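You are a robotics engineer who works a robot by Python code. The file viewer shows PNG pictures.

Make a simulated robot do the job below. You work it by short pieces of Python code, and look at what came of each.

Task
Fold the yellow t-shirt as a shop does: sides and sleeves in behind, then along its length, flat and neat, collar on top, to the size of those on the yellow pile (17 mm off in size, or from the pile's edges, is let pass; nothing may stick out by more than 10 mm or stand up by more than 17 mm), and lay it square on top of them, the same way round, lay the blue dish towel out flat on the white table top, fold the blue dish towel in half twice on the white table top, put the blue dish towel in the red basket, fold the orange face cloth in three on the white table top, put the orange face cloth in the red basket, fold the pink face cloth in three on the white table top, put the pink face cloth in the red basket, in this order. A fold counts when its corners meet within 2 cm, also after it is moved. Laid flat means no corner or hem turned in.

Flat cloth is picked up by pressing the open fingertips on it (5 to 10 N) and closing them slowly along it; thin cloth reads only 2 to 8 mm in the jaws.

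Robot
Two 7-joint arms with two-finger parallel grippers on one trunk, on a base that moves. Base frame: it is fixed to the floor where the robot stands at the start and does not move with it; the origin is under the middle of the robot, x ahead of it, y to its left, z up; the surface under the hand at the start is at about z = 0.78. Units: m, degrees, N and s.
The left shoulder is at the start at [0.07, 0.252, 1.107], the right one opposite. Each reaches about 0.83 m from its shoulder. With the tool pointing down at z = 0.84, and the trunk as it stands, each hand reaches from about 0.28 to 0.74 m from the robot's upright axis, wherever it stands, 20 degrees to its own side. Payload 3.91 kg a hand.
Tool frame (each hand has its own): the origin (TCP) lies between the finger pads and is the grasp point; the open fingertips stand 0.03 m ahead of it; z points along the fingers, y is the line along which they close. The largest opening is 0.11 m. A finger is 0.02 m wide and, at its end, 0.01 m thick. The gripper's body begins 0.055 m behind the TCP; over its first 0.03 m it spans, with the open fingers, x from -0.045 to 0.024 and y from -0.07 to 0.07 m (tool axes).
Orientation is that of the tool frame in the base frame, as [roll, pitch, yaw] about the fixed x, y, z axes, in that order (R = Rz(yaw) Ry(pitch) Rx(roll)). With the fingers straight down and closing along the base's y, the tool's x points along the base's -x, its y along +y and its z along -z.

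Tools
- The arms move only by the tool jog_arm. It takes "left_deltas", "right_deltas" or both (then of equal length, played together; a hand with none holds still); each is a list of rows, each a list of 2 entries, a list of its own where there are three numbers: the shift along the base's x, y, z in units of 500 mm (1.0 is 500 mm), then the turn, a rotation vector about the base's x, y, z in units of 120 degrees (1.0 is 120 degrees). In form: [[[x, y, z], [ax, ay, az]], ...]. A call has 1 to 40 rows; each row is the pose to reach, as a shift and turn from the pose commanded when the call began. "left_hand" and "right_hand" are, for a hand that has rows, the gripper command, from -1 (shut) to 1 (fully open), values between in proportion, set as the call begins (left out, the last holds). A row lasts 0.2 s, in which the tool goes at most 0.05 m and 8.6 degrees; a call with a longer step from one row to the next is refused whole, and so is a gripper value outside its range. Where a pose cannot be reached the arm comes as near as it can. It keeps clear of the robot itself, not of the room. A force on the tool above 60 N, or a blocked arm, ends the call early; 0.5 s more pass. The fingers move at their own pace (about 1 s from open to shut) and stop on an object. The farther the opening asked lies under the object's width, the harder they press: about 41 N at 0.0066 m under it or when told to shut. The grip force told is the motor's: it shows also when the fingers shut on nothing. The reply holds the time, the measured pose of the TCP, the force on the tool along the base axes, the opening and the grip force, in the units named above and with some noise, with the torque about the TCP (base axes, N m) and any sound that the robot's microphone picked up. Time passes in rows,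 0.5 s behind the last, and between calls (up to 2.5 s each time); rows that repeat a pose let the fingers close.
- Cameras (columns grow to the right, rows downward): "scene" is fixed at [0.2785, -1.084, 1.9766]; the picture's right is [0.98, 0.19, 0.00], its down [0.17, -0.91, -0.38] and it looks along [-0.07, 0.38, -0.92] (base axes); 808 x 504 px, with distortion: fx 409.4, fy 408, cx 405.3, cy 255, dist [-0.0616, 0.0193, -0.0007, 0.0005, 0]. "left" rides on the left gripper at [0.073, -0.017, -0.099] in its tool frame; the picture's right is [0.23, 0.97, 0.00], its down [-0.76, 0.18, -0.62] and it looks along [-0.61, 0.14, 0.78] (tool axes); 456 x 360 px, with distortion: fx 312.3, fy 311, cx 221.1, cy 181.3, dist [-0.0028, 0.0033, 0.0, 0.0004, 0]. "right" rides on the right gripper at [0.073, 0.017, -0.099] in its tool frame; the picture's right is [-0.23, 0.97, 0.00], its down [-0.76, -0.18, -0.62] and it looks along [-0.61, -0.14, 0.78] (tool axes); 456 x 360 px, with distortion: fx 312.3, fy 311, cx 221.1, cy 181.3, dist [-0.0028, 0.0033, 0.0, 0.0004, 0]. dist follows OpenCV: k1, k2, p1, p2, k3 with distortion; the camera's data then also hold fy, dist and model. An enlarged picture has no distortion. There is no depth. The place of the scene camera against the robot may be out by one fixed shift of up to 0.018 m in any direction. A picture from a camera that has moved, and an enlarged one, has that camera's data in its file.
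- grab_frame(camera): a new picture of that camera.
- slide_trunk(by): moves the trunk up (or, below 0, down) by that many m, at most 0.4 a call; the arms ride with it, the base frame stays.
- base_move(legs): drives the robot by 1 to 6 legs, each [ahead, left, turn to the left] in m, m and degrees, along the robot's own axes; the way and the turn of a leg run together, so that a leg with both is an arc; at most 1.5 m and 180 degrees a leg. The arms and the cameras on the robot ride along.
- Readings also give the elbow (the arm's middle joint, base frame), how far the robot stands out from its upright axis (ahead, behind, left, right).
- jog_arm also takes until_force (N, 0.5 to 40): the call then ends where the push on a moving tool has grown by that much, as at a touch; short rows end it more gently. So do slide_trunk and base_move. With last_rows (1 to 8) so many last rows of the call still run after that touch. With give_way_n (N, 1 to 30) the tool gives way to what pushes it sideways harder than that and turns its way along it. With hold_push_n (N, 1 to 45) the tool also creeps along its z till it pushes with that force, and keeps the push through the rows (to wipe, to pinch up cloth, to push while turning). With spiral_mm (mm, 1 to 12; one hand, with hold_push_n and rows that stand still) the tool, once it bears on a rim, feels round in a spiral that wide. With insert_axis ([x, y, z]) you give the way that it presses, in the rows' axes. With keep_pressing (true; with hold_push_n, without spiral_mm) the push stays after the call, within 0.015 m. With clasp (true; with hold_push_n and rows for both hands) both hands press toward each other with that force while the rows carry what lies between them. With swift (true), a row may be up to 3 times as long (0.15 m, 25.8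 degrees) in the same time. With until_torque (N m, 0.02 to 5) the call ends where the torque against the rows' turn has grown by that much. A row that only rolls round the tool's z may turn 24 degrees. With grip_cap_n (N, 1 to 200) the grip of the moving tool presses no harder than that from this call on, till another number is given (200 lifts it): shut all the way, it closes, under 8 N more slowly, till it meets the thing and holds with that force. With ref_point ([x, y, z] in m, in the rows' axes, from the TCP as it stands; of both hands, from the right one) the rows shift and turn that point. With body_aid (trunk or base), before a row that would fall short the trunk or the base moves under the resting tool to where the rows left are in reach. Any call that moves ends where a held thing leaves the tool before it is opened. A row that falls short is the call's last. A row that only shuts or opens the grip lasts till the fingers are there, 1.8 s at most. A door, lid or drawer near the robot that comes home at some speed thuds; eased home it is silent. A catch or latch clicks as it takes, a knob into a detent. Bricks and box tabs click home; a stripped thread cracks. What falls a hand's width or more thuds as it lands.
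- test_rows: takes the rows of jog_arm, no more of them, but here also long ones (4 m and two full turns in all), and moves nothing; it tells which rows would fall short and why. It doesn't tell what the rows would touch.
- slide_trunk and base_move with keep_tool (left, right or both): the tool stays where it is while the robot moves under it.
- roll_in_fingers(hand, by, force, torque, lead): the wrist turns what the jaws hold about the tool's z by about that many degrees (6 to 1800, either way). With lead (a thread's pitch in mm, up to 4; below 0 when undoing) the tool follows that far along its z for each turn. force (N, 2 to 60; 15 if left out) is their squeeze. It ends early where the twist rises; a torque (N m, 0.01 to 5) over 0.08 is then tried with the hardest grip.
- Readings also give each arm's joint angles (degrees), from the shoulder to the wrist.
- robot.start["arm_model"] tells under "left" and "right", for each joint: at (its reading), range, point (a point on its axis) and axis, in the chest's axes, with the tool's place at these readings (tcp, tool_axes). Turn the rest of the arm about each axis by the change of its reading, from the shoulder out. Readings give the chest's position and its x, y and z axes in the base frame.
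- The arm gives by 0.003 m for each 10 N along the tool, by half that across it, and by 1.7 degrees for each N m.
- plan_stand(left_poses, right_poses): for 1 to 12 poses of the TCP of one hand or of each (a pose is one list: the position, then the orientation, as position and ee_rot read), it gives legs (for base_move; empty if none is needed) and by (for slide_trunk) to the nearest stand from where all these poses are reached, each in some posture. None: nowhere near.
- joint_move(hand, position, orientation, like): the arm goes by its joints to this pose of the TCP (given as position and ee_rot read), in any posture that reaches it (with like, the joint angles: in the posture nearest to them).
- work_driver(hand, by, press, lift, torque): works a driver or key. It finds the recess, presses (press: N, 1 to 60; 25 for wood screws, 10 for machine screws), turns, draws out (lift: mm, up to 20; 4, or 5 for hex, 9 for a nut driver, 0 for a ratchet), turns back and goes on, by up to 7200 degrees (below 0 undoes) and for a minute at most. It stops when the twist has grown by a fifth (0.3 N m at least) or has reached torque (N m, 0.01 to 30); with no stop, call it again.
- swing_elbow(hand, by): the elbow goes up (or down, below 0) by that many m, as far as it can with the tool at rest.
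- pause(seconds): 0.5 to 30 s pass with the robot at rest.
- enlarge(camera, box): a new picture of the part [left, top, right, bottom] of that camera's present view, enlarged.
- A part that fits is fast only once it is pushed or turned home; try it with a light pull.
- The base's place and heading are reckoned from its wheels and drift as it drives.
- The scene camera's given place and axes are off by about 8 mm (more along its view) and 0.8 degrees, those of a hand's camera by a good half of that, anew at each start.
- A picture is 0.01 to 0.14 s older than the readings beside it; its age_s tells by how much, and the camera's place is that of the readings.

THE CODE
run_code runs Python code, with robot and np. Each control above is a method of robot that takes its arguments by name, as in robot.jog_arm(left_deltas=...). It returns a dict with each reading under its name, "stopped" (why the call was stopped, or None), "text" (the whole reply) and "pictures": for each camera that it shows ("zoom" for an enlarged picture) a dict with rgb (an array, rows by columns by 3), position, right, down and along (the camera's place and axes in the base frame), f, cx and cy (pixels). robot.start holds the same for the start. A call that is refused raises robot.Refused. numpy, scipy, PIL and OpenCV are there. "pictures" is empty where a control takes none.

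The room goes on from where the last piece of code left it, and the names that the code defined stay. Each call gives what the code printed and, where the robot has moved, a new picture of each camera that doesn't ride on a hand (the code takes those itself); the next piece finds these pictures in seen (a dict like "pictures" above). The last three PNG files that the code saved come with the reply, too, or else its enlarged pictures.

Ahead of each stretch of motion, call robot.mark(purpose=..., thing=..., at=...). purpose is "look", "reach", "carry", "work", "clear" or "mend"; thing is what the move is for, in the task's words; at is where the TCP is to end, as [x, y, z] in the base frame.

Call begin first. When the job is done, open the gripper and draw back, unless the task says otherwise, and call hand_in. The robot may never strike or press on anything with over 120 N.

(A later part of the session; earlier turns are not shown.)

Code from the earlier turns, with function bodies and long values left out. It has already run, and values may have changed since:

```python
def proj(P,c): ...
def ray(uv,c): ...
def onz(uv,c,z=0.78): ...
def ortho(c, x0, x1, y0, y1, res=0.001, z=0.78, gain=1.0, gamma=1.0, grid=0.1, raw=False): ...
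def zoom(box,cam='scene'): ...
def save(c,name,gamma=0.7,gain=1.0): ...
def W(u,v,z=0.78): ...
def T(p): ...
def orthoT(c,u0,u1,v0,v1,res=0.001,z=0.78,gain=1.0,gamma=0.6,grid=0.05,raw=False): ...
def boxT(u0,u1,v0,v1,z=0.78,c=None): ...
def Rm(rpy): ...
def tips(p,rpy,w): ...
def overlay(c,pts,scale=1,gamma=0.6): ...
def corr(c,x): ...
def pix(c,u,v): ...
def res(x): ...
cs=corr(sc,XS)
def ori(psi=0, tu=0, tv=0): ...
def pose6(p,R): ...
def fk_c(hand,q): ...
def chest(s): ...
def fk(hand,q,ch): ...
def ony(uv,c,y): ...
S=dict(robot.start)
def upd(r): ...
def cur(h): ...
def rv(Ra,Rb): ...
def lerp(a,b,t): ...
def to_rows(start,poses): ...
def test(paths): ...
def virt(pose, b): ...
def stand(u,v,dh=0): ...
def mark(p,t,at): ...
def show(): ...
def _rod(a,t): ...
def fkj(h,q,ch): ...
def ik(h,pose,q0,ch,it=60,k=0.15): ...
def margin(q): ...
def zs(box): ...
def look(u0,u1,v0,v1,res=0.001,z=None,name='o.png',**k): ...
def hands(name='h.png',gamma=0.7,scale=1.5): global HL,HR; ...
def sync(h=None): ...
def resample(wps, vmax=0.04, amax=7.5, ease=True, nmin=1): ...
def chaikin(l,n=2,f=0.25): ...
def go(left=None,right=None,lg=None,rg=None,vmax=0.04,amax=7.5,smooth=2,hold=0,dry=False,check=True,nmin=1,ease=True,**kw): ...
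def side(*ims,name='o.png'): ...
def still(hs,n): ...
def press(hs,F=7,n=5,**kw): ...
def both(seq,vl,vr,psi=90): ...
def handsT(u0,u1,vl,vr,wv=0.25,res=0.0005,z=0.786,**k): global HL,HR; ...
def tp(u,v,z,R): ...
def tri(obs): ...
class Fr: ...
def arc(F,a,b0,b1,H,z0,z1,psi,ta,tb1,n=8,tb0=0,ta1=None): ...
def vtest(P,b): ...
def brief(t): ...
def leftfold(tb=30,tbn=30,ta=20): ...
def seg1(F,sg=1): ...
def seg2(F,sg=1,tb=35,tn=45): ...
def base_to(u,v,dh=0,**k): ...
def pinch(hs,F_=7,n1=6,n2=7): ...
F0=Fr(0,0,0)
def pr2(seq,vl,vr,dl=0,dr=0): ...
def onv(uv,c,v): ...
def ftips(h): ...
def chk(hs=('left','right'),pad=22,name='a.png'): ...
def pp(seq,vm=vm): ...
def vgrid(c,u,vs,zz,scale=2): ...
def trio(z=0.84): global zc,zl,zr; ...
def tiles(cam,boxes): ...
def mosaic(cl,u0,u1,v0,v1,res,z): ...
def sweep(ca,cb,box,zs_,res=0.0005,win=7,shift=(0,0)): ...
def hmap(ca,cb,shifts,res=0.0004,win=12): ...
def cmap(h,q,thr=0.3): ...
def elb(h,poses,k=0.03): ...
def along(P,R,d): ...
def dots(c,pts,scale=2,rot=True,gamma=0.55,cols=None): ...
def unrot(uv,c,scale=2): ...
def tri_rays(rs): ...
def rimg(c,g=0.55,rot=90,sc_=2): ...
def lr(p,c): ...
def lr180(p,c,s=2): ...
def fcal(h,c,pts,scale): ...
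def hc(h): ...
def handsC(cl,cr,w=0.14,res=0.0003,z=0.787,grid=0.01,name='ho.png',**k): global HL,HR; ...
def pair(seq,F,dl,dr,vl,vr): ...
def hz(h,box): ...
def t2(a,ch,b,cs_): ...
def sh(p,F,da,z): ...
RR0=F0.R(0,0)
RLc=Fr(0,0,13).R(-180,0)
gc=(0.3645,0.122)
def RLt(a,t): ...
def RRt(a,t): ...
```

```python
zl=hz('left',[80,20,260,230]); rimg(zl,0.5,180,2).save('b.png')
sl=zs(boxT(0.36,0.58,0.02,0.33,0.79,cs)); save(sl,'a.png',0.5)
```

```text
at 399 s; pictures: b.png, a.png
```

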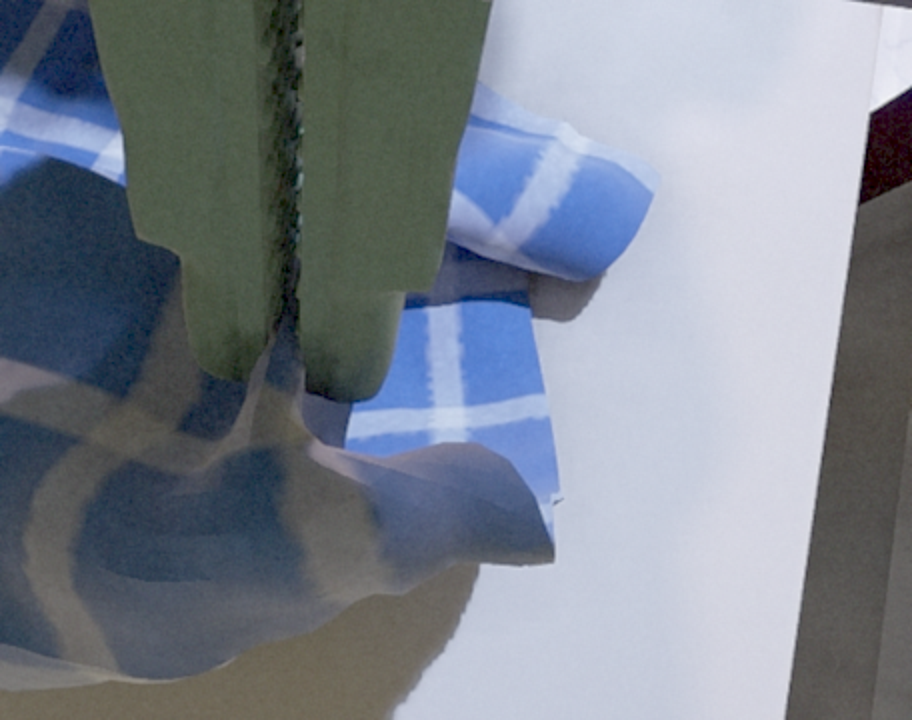

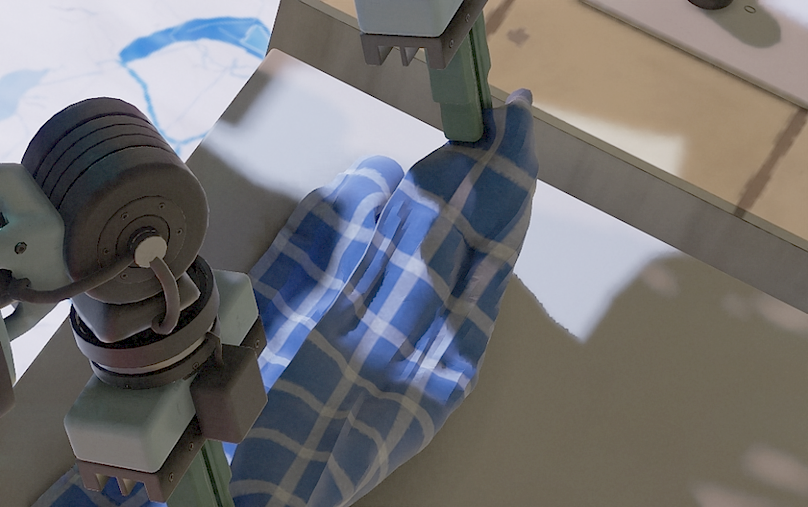

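```python
mark('mend','blue dish towel',tp(0.355,-0.171,1.125,RRt(0,20))[0])
seq=[(0.475,1.0,28),(0.43,1.09,25),(0.355,1.128,18)]
P=dict(left=[tp(u,0.152,z,RLt(0,t)) for u,z,t in seq],right=[tp(u,-0.171,z,RRt(0,t)) for u,z,t in seq])
go(**P,vmax=0.028,hold=3)
show(); hands()
uv=proj(np.array([W(0.36,-0.25,1.15),W(0.36,0.22,1.15),W(0.36,-0.25,0.78),W(0.36,0.22,0.78)]),cs)
c=zs([int(uv[:,0].min()-20),int(max(0,uv[:,1].min()-10)),int(uv[:,0].max()+20),int(uv[:,1].max()+10)]); save(c,'a.png',0.5)
```

```text
left T [0.3461 0.1527 1.1531] dir [ 0.3   0.01 -0.95] y [ 0.   -1.   -0.01] F [0.0, 0.2, -0.1] w 0.0023 g 23.2 q [145.1, 22.3, -78.3, 109.7, 103.0, -101.5, -90.9]
right T [ 0.3449 -0.1717  1.1526] dir [ 0.3   0.   -0.95] y [-0.  1.  0.] F [-0.8, -0.2, -0.5] w 0.0023 g 24.8 q [141.7, 59.4, -73.3, 121.5, 104.1, -106.7, 64.8]
t 401.5 base [-0.0295, 0.121, -22.7] chest [0.0181, 0.0999, 1.1236] stop None
at 403 s; pictures: scene, h.png, a.png
```

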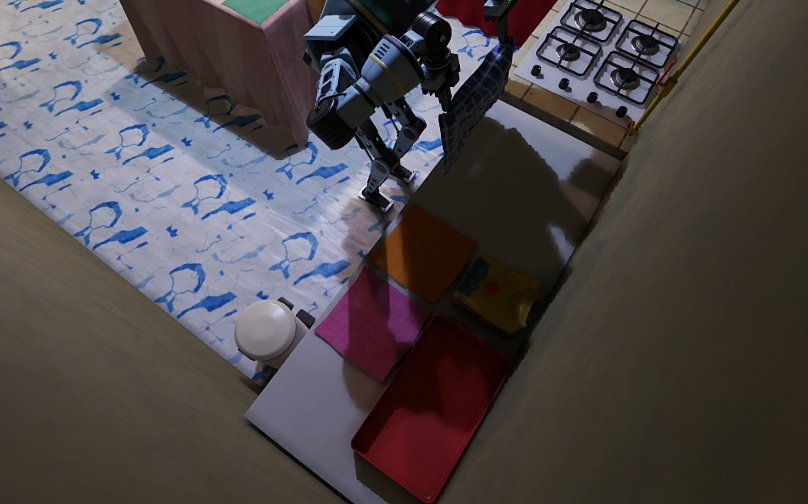

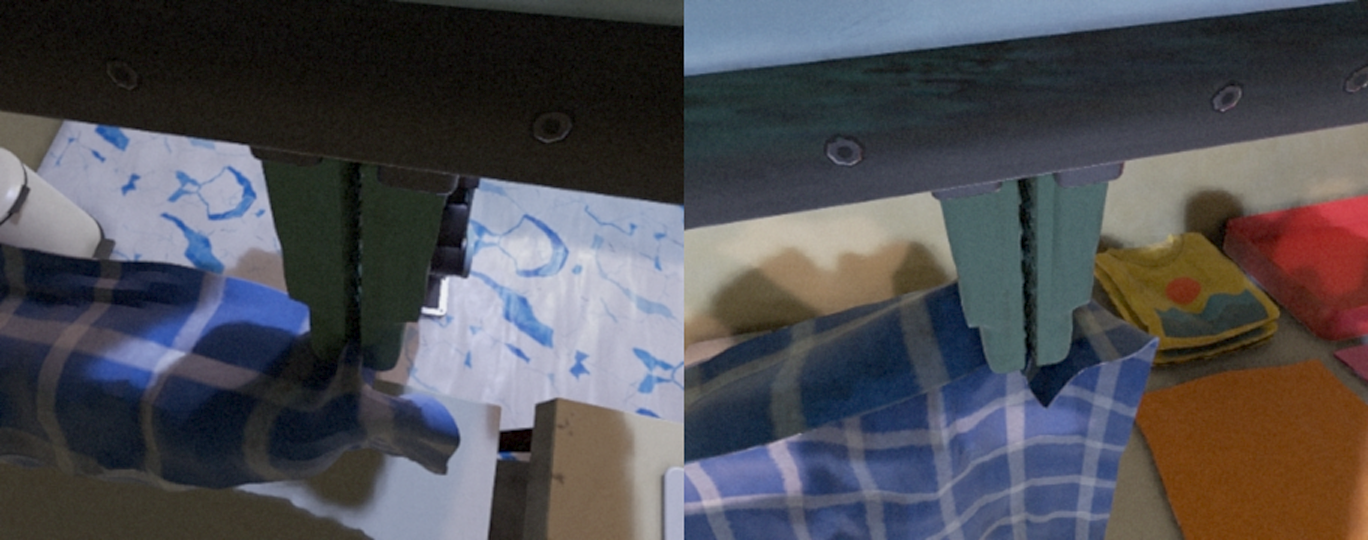

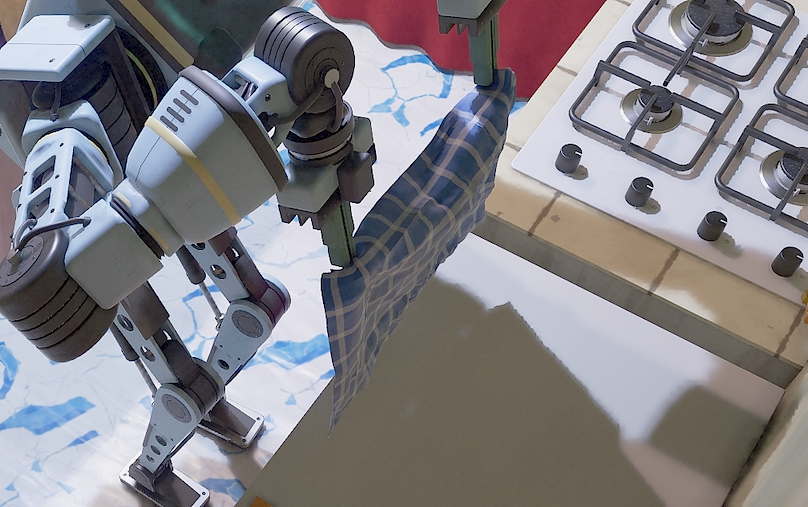

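```python
print(T(onz((330,435),c,0.82)).round(3),T(onz((483,220),c,0.82)).round(3))
seq=[(0.362,1.105,18),(0.395,1.072,19),(0.475,1.005,22),(0.545,0.948,25)]
P=dict(left=[tp(u,0.152,z,RLt(0,t)) for u,z,t in seq],right=[tp(u,-0.171,z,RRt(0,t)) for u,z,t in seq])
mark('work','blue dish towel',tp(0.39,-0.171,0.79,RR0)[0])
go(**P,vmax=0.022,hold=1)
show()
c=look(0.32,0.62,-0.28,0.28,0.0006,name='a.png'); hands()
```

```text
[ 0.381 -0.174  0.82 ] [0.37  0.268 0.82 ]
left T [0.5331 0.1526 0.9717] dir [ 0.42  0.   -0.91] y [ 0. -1. -0.] F [-0.1, 0.1, 0.2] w 0.0023 g 23.4 q [126.0, 18.4, -94.8, 88.3, 73.5, -79.6, -107.9]
right T [ 0.5319 -0.1714  0.9717] dir [ 0.42 -0.   -0.91] y [-0.  1. -0.] F [-0.3, 0.0, 0.1] w 0.0023 g 25.1 q [119.1, 50.0, -85.4, 100.1, 71.9, -79.2, 51.3]
t 406.0 base [-0.0295, 0.121, -22.7] chest [0.0181, 0.0998, 1.1236] stop None
at 406 s; pictures: scene, a.png, h.png
```

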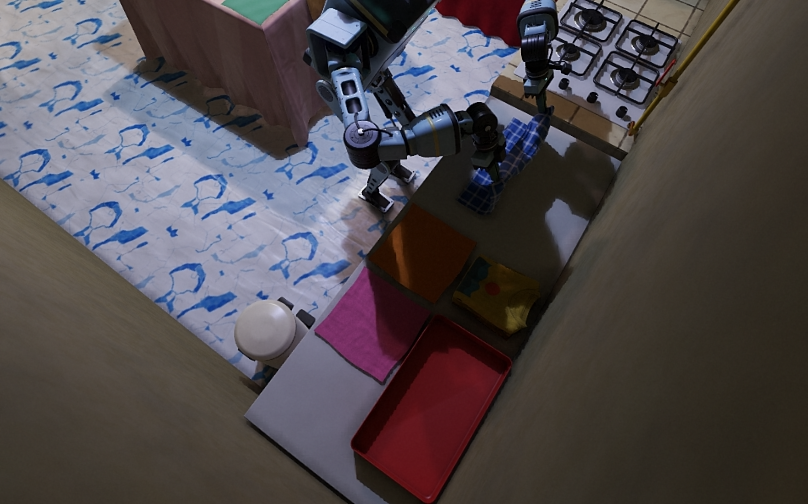

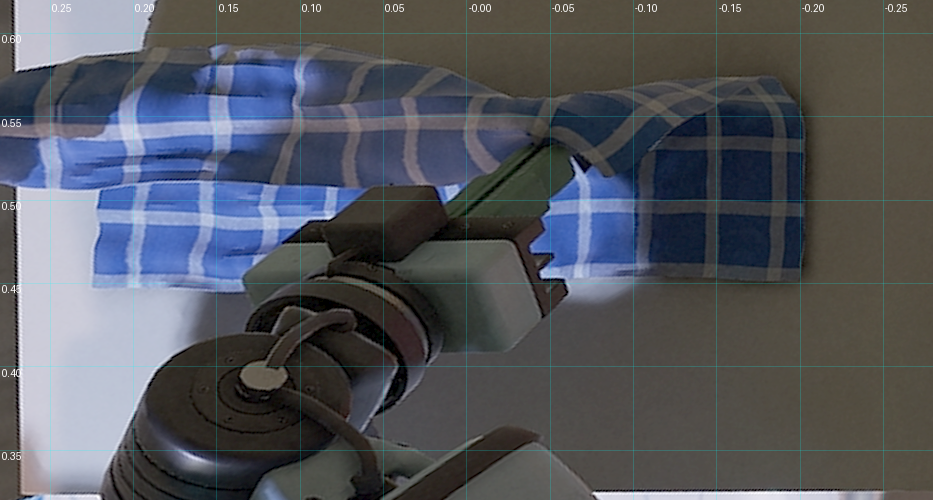

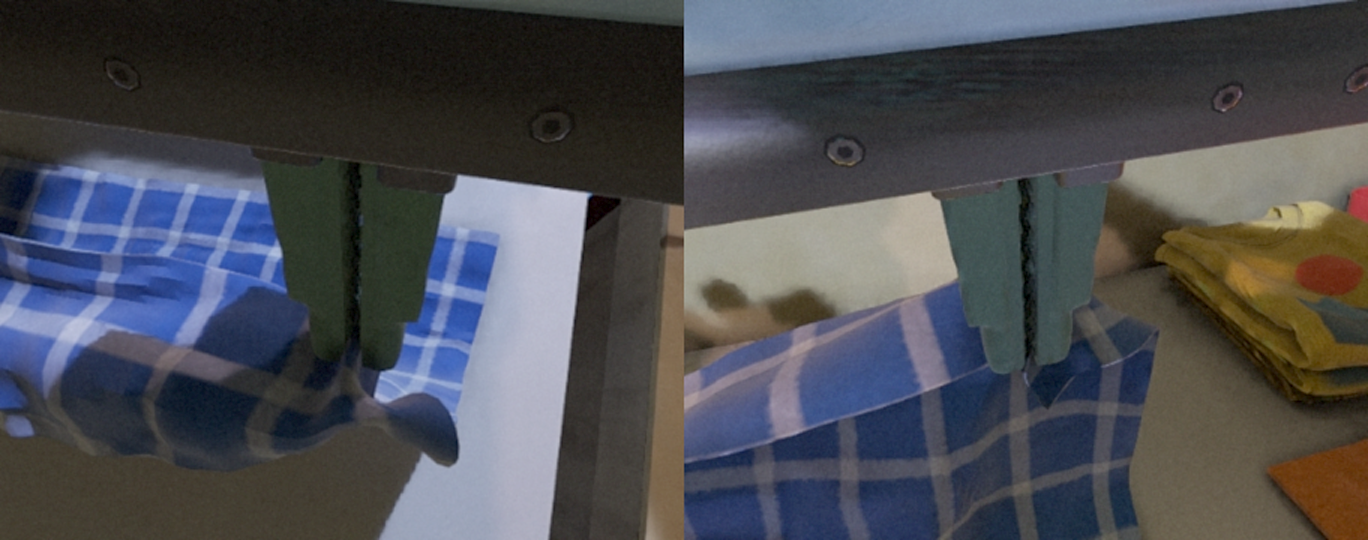

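```python
Ls=[(0.595,0.168,0.937,25),(0.555,0.172,0.92,22),(0.495,0.172,0.878,14),(0.466,0.172,0.83,5),(0.458,0.172,0.797,0)]
Rs=[(0.593,-0.156,0.937,25),(0.552,-0.153,0.92,22),(0.492,-0.153,0.878,14),(0.462,-0.153,0.83,5),(0.454,-0.153,0.797,0)]
go(left=[tp(u,v,z,RLt(0,t)) for u,v,z,t in Ls],right=[tp(u,v,z,RRt(0,t)) for u,v,z,t in Rs],vmax=0.018,hold=1)
show()
c=look(0.38,0.66,-0.28,0.28,0.0006,name='a.png'); hands()
handsC((0.46,0.18),(0.47,-0.17),w=0.14,res=0.0003,gain=1.2)
```

```text
left T [0.4584 0.1723 0.8236] dir [-0.01  0.   -1.  ] y [-0. -1. -0.] F [-0.1, 0.3, 0.4] w 0.0023 g 23.6 q [111.8, 20.0, -97.3, 86.2, 84.5, -80.3, -113.4]
right T [ 0.453  -0.1536  0.8231] dir [-0.01  0.   -1.  ] y [-0.  1.  0.] F [-0.4, -0.6, 0.2] w 0.0023 g 25.5 q [107.4, 46.6, -91.3, 97.2, 81.3, -81.7, 51.4]
t 409.4 base [-0.0295, 0.1209, -22.7] chest [0.018, 0.0999, 1.1226] stop None
at 410 s; pictures: scene, a.png, h.png, ho.png
```

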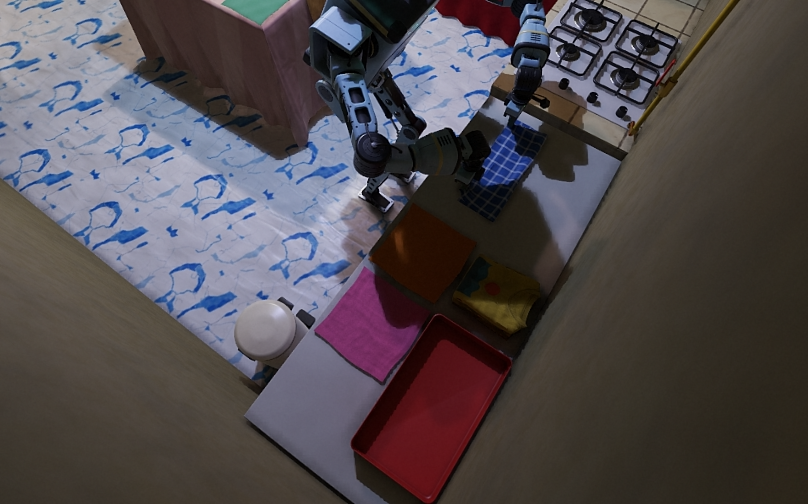

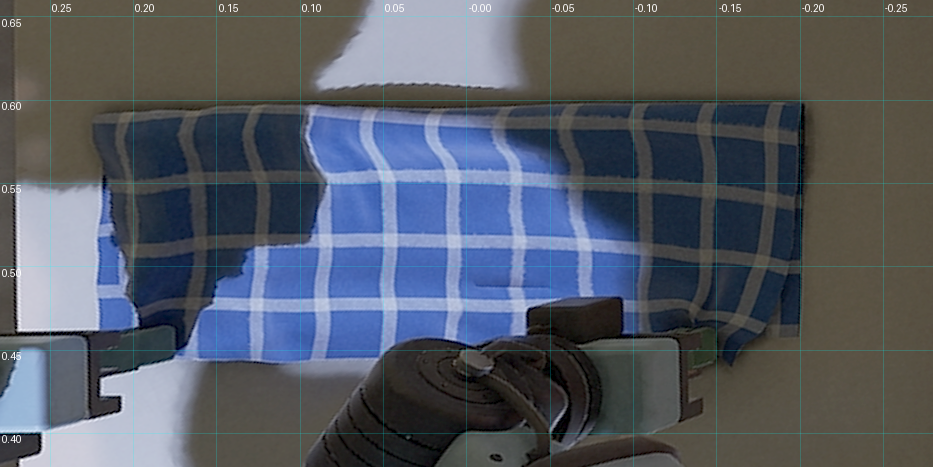

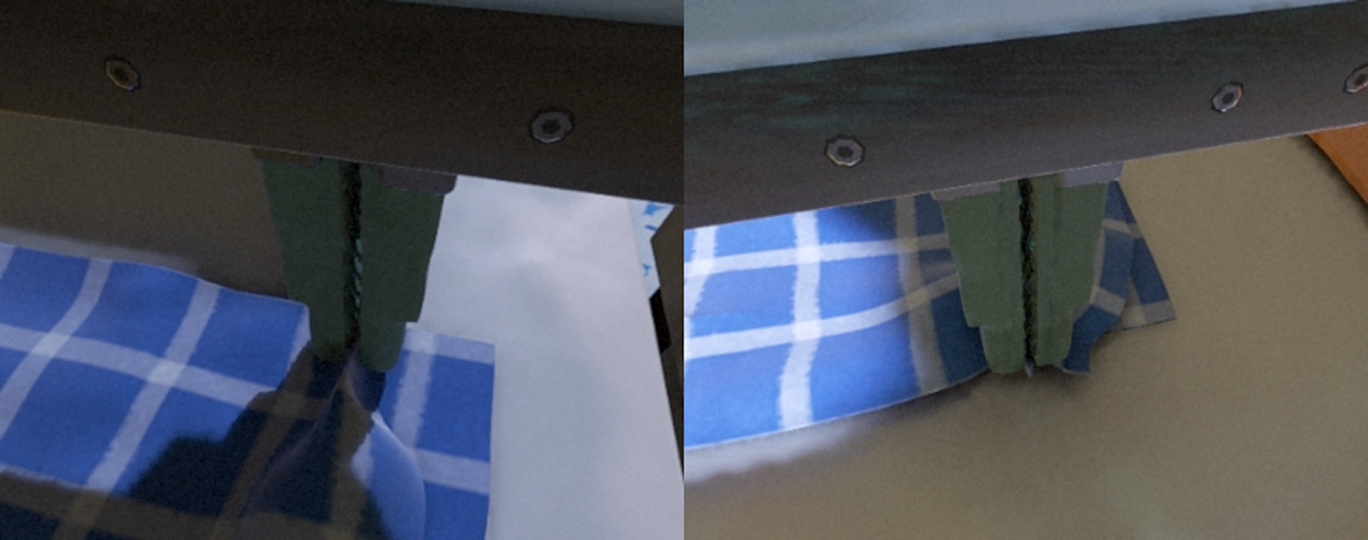

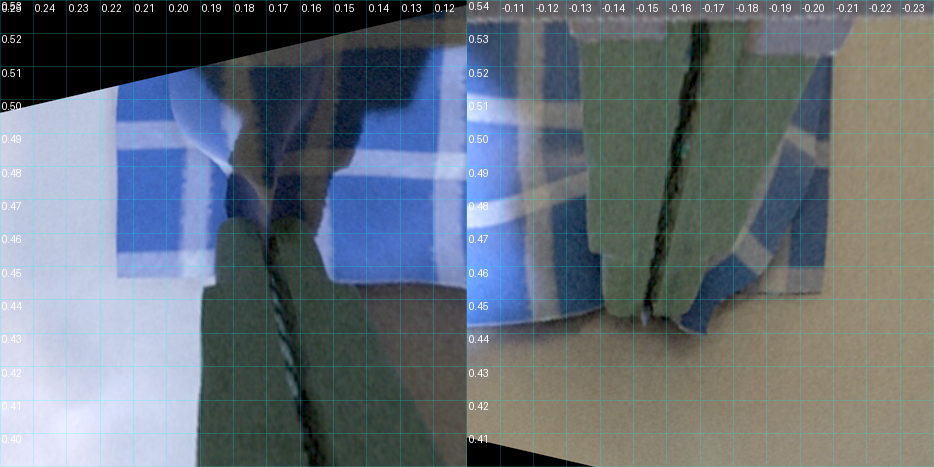

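```python
Ls=[(0.475,0.172,0.845,5),(0.50,0.172,0.885,12),(0.475,0.172,0.845,5),(0.461,0.172,0.795,0)]
Rs=[(0.48,-0.153,0.85,5),(0.535,-0.153,0.912,15),(0.487,-0.153,0.86,5),(0.468,-0.153,0.795,0)]
go(left=[tp(u,v,z,RLt(0,t)) for u,v,z,t in Ls[:2]],right=[tp(u,v,z,RRt(0,t)) for u,v,z,t in Rs[:2]],vmax=0.025)
go(left=[tp(u,v,z,RLt(0,t)) for u,v,z,t in Ls[2:]],right=[tp(u,v,z,RRt(0,t)) for u,v,z,t in Rs[2:]],vmax=0.02,hold=1)
show()
c=look(0.38,0.66,-0.28,0.28,0.0006,name='a.png')
handsC((0.46,0.18),(0.47,-0.17),w=0.14,res=0.0003,gain=1.2)
```

```text
left T [0.4617 0.1724 0.8215] dir [-0.01  0.01 -1.  ] y [-0.   -1.   -0.01] F [0.0, 0.1, 0.3] w 0.0023 g 23.9 q [111.4, 19.6, -97.4, 85.2, 84.1, -80.1, -113.8]
right T [ 0.4675 -0.1535  0.8215] dir [-0.01 -0.01 -1.  ] y [-0.    1.   -0.01] F [-0.5, -0.4, 0.2] w 0.002 g 25.2 q [107.3, 44.7, -91.4, 93.3, 81.4, -81.6, 49.6]
t 413.6 base [-0.0295, 0.121, -22.7] chest [0.0179, 0.0998, 1.124] stop None
at 414 s; pictures: scene, a.png, ho.png
```

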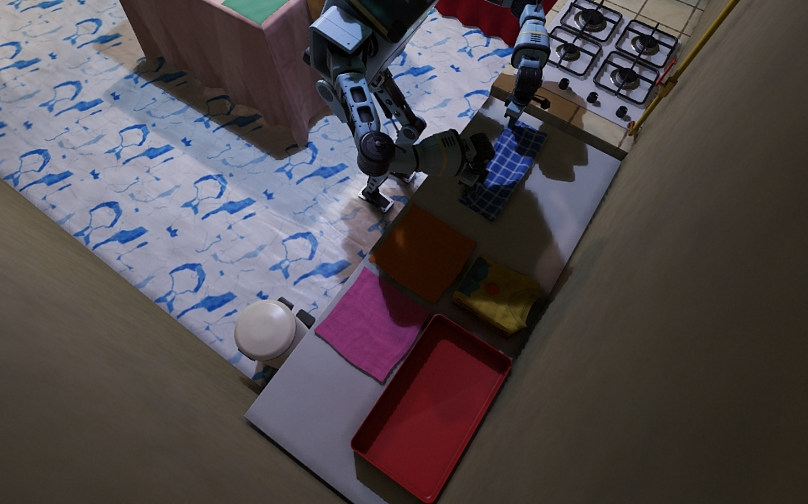

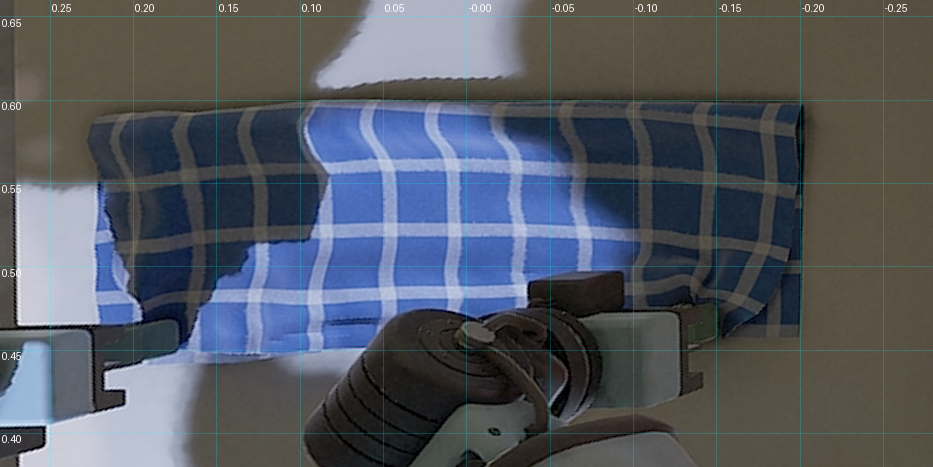

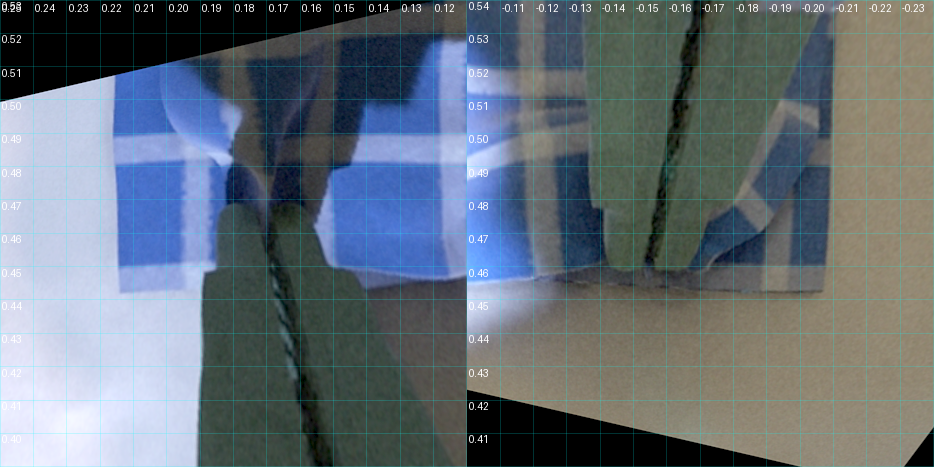

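```python
mark('clear','blue dish towel',tp(0.468,-0.21,0.83,RR0)[0])
go(left=[tp(0.461,0.182,0.7895,RLt(0,0))],right=[tp(0.467,-0.163,0.7895,RRt(0,0))],lg=0.026,rg=0.026,nmin=3,hold=1)
go(left=[tp(0.461,0.225,0.7895,RLt(0,0)),tp(0.461,0.233,0.80,RLt(0,0)),tp(0.47,0.225,0.835,RLt(0,0))],right=[tp(0.467,-0.215,0.7895,RRt(0,0)),tp(0.467,-0.223,0.80,RRt(0,0)),tp(0.46,-0.21,0.835,RRt(0,0))],vmax=0.014,smooth=1)
show()
c=look(0.38,0.66,-0.28,0.28,0.0006,name='a.png'); hands()
handsC((0.47,0.19),(0.49,-0.18),w=0.14,res=0.0003,gain=1.2)
```

```text
left T [0.4706 0.2262 0.8618] dir [-0.01  0.01 -1.  ] y [-0.   -1.   -0.01] F [0.1, 0.2, 0.0] w 0.0254 g 0.0 q [115.4, 27.6, -95.7, 89.5, 87.2, -83.2, -118.1]
right T [ 0.4595 -0.2097  0.8616] dir [-0.01 -0.   -1.  ] y [-0.  1. -0.] F [-1.0, 0.0, -0.1] w 0.0261 g 0.0 q [111.1, 53.0, -89.8, 96.5, 84.8, -84.9, 43.8]
t 416.9 base [-0.0295, 0.1209, -22.7] chest [0.018, 0.0999, 1.1228] stop None
at 417 s; pictures: scene, a.png, h.png, ho.png
```

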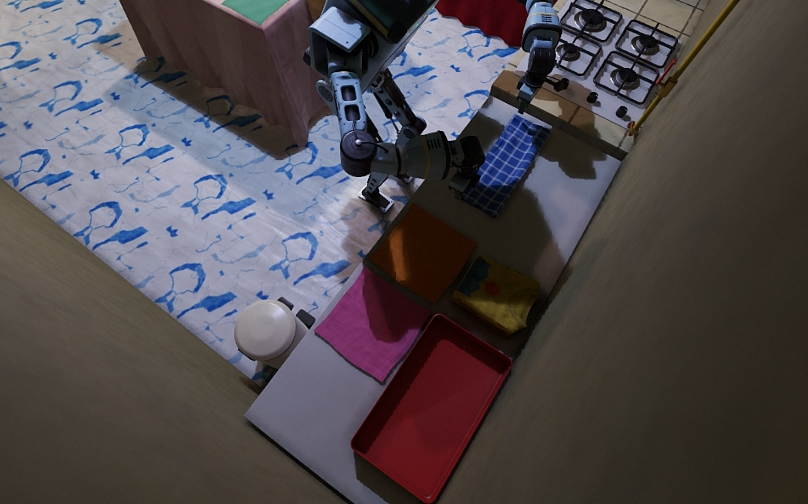

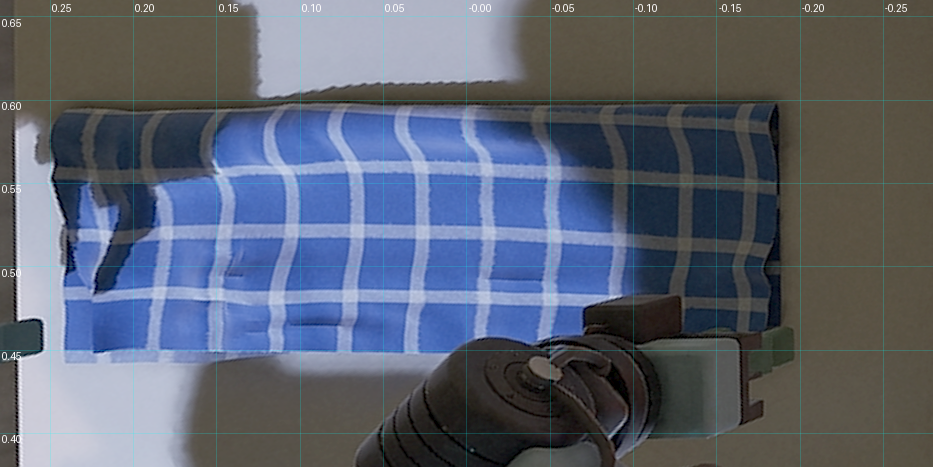

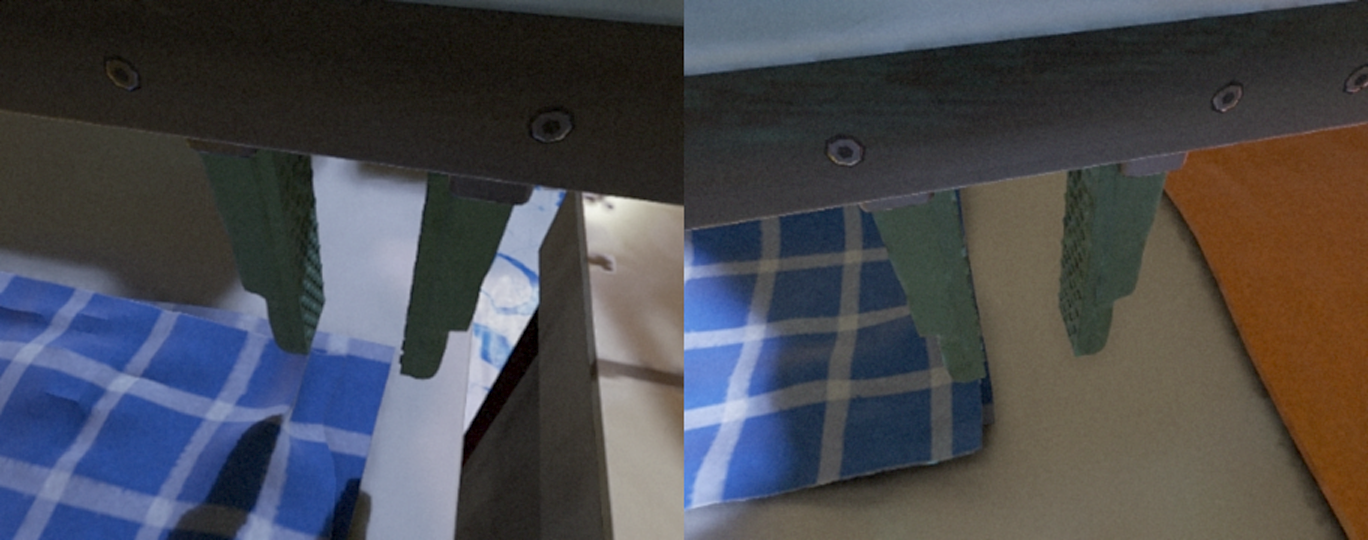

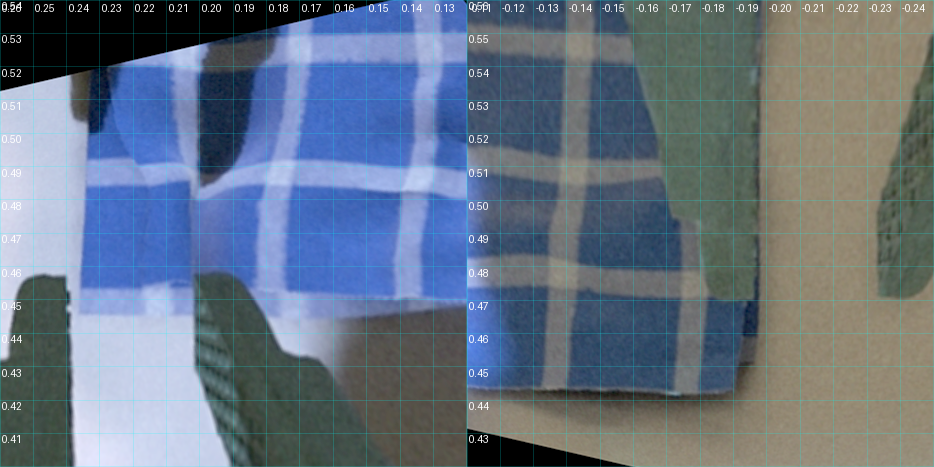

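```python
zl=hz('left',[170,20,320,170]); rimg(zl,0.6,180,2).save('b.png')
sl=zs(boxT(0.42,0.62,0.16,0.27,0.79,cs)); save(sl,'a.png',0.6)
```

```text
at 417 s; pictures: b.png, a.png
```

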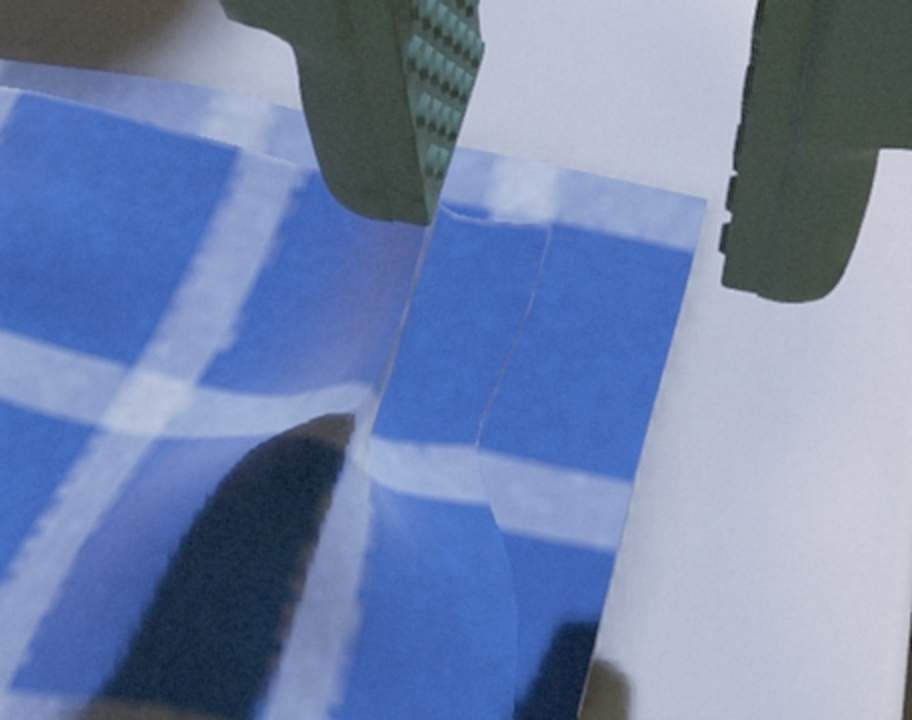

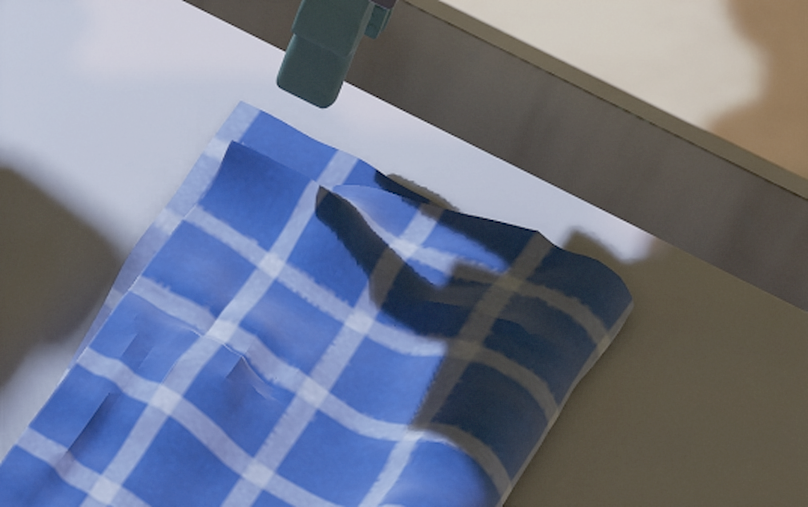

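```python
mark('work','blue dish towel',tp(0.464,0.229,0.785,RLt(0,0))[0])
go(left=[tp(0.464,0.221,0.805,RLt(0,0)),tp(0.464,0.229,0.7845,RLt(0,0))],vmax=0.012,smooth=0,hold=2)
print(S['left_contact_force'])
go(left=[tp(0.464,0.229,0.80,RLt(0,0)),tp(0.48,0.215,0.84,RLt(0,0))],vmax=0.025)
zl=hz('left',[170,20,320,170]); rimg(zl,0.6,180,2).save('b.png')
c=look(0.38,0.66,-0.28,0.28,0.0006,name='a.png')
def twin(cu,cv,z,ang,t=0,d=0.112,out=6):
    # ang=0: side by side (left hand on the left); ang=-90: left hand far, right hand near
    F=Fr(cu,cv,ang)
    return F.tip(0,d/2,z,-90,t,-out),F.tip(0,-d/2,z,90,t,out)
def tw(seq,**k):
    L,R=zip(*[twin(*s,**k) for s in seq]); return dict(left=list(L),right=list(R))
for b in ((-0.04,0.0),(-0.07,0.0),(-0.10,-0.02),(-0.12,-0.04)):
    print(b,vtest(tw([(0.52,0.025,0.84,-90),(0.52,0.025,0.784,-90),(0.52,0.025,1.02,-90),(0.54,0.0,1.02,-45,10),(0.56,-0.02,1.02,0,30),(0.45,-0.02,0.90,0,45),(0.36,-0.02,0.80,0,45)]),stand(*b)))
```

```text
[-1.9, -0.8, 11.2]
(-0.04, 0.0) every row is in reach
(-0.07, 0.0) left hand would fall short: row 2, 3, 4 (row 2: the arm would meet the other arm; short by 0.047 m and 0.0 degrees; another posture of the arm reaches the last pose; with body_aid the robot looks for a place from which the rows are in reach)
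right hand would fall short: row 1, 2 (row 1: the arm would meet the other arm; short by 0.024 m and 0.0 degrees; another posture of the arm reaches the last pose; with body_aid the robot looks for a place from which the rows are in reach)
(-0.1, -0.02) left hand would fall short: row 1, 2, 3, 4 (row 1: the arm is stretched; short by 0.021 m and 1.0 degrees; another posture of the arm reaches the last pose; with body_aid the robot looks for a place from which the rows are in reach)
right hand would fall short: row 1, 2 (row 1: the arm would meet the other arm; short by 0.032 m and 1.0 degrees; another posture of the arm reaches the last pose; with body_aid the robot looks for a place from which the rows are in reach)
(-0.12, -0.04) left hand would fall short: row 1, 2, 3, 4 (row 1: the arm is stretched; short by 0.032 m and 1.0 degrees; another posture of the arm reaches the last pose; with body_aid the robot looks for a place from which the rows are in reach)
right hand would fall short: row 1, 2, 3 (row 1: the arm would meet the other arm; short by 0.041 m and 1.0 degrees; another posture of the arm reaches the last pose; with body_aid the robot looks for a place from which the rows are in reach)
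at 420 s; pictures: scene, b.png, a.png
```

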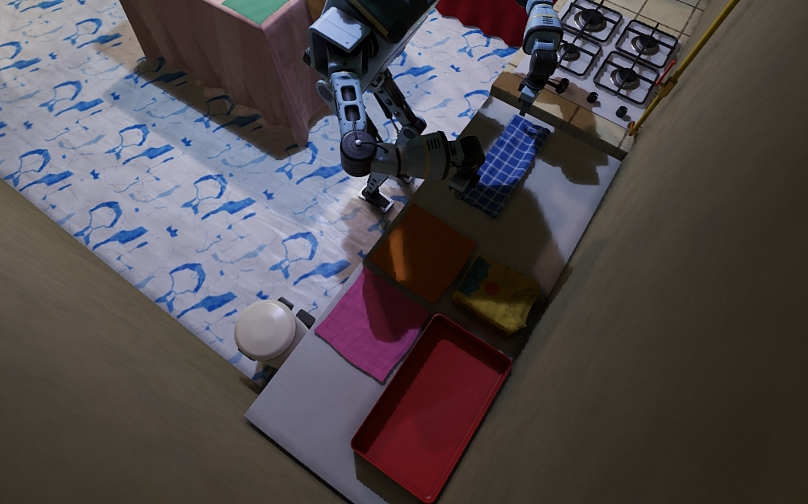

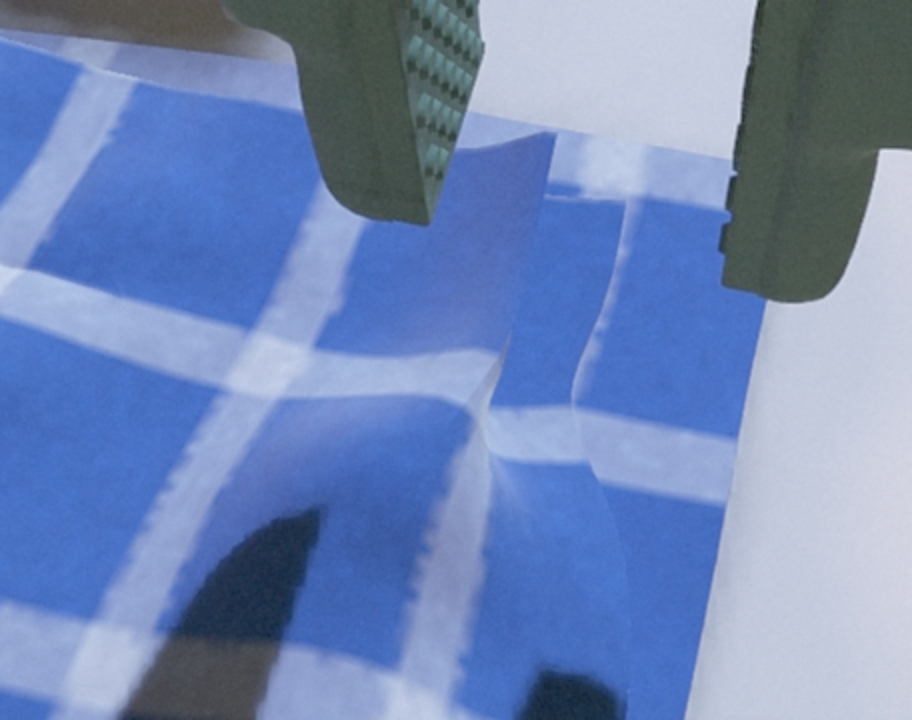

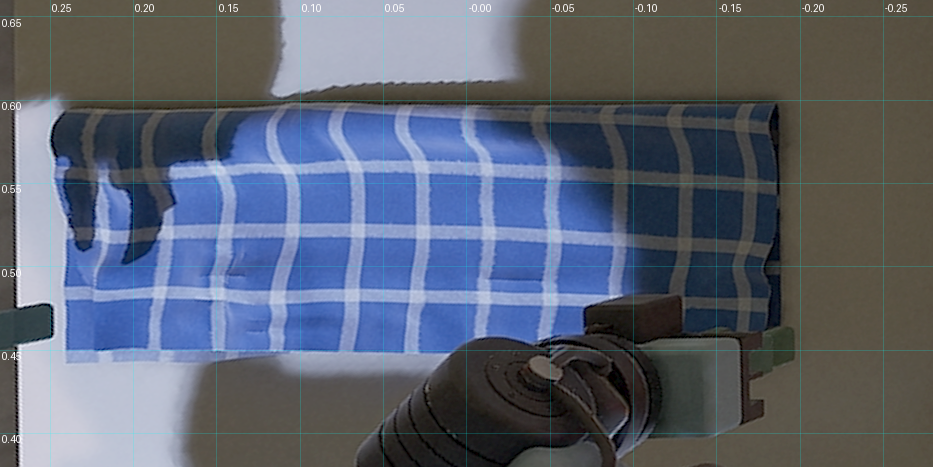

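```python
mark('reach','blue dish towel',twin(0.52,0.022,0.785,-90)[1][0])
base_to(-0.04,0.0)
L,R=twin(0.521,0.022,0.825,-90)
go(left=[tp(0.565,0.08,0.84,L[1]),L],right=[tp(0.455,-0.10,0.84,R[1]),R],lg=0.044,rg=0.044,vmax=0.04,hold=1)
show()
hands()
handsC((0.58,0.02),(0.47,0.02),w=0.16,res=0.00035,gain=1.2)
c=look(0.38,0.66,-0.28,0.28,0.0006,name='a.png')
```

```text
base at [-0.043  0.001  0.   ] -22.6
left T [0.5797 0.0222 0.8556] dir [-0.1  -0.   -0.99] y [ 0. -1.  0.] F [0.2, 0.5, 0.3] w 0.0437 g 0.0 q [112.7, -1.6, -92.3, 42.0, 91.7, -88.2, -136.4]
right T [0.4619 0.0229 0.8548] dir [ 0.1   0.   -0.99] y [-0.  1. -0.] F [-1.0, -0.1, 0.0] w 0.0441 g 0.1 q [110.2, 8.8, -91.1, 88.1, 75.9, -86.2, 79.7]
t 424.1 base [-0.0393, 0.0173, -22.6] chest [0.0096, -0.0048, 1.1229] stop None
at 424 s; pictures: scene, h.png, ho.png, a.png
```

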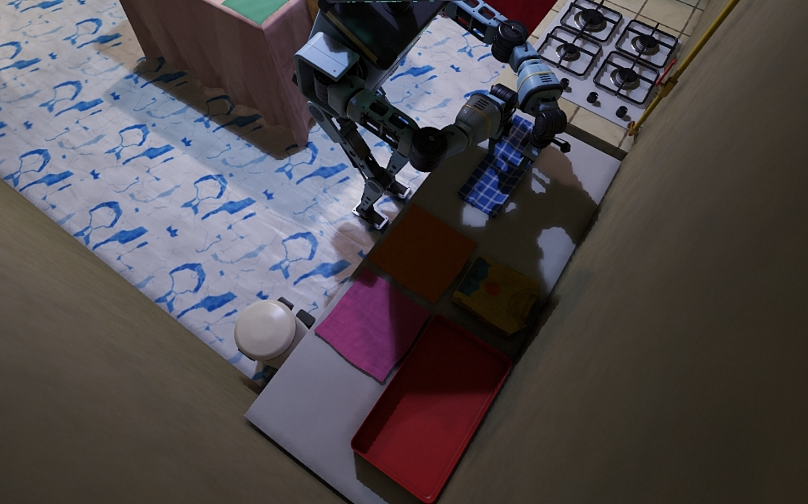

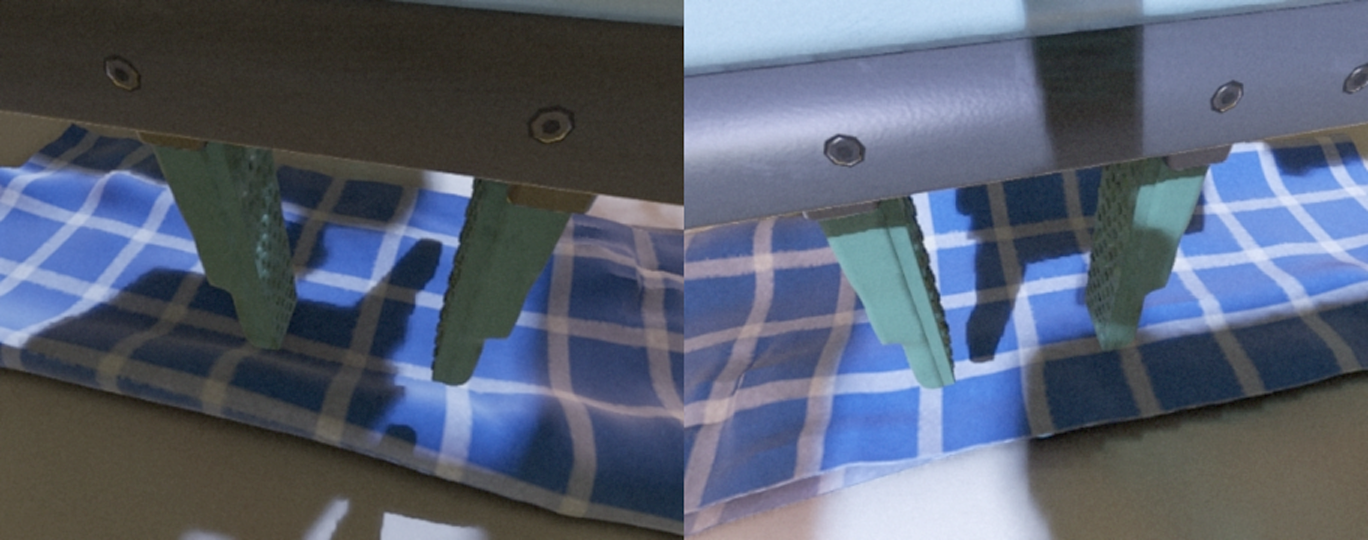

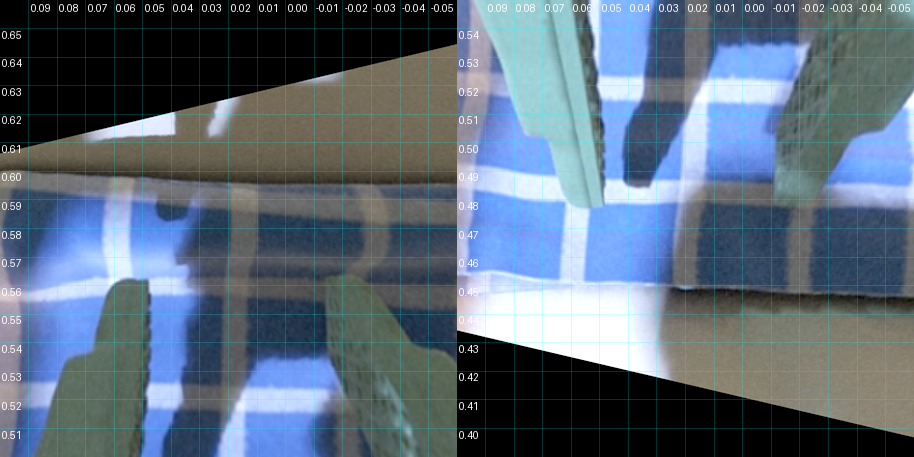

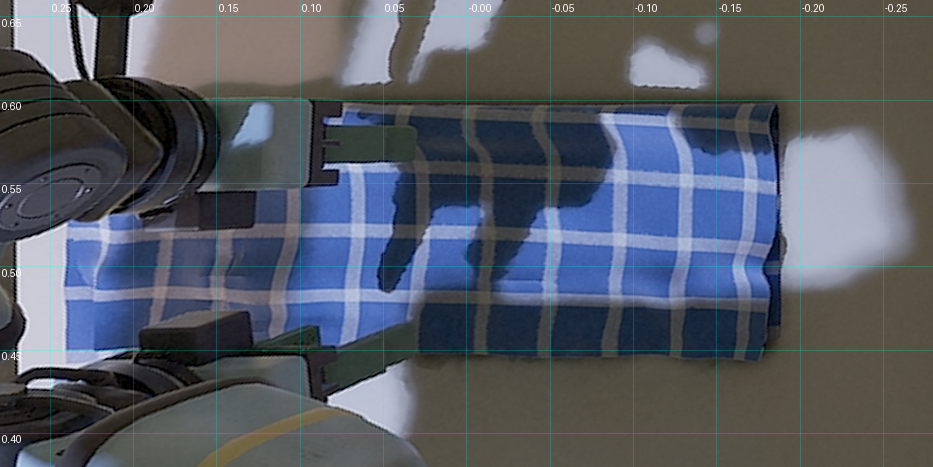

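```python
RLf,RRn=L[1],R[1]
go(left=[tp(0.578,0.023,0.80,RLf),tp(0.578,0.023,0.788,RLf)],right=[tp(0.467,0.026,0.80,RRn),tp(0.467,0.026,0.788,RRn)],vmax=0.02)
pinch(['left','right'],8.5,4,8)
show(); hands()
c=look(0.38,0.66,-0.28,0.28,0.0006,name='a.png')
```

```text
tips at {'left': 0.7852, 'right': 0.7852} {'left': [-0.5, 0.6, 10.2], 'right': [-0.5, -1.2, 8.6]} widths {'left': 0.0055, 'right': 0.0031}
left T [0.5804 0.022  0.8151] dir [-0.1  -0.   -0.99] y [ 0. -1.  0.] F [0.0, -0.6, 7.5] w 0.0055 g 9.1 q [108.6, -3.7, -92.0, 37.1, 89.0, -85.3, -139.0]
right T [0.464  0.026  0.8152] dir [ 0.11  0.01 -0.99] y [-0.    1.    0.01] F [-0.9, -0.6, 8.7] w 0.0031 g 10.4 q [106.2, 7.8, -92.8, 85.2, 72.0, -83.1, 78.7]
t 430.8 base [-0.0393, 0.0173, -22.6] chest [0.0088, -0.0044, 1.1228] stop None
at 431 s; pictures: scene, h.png, a.png
```

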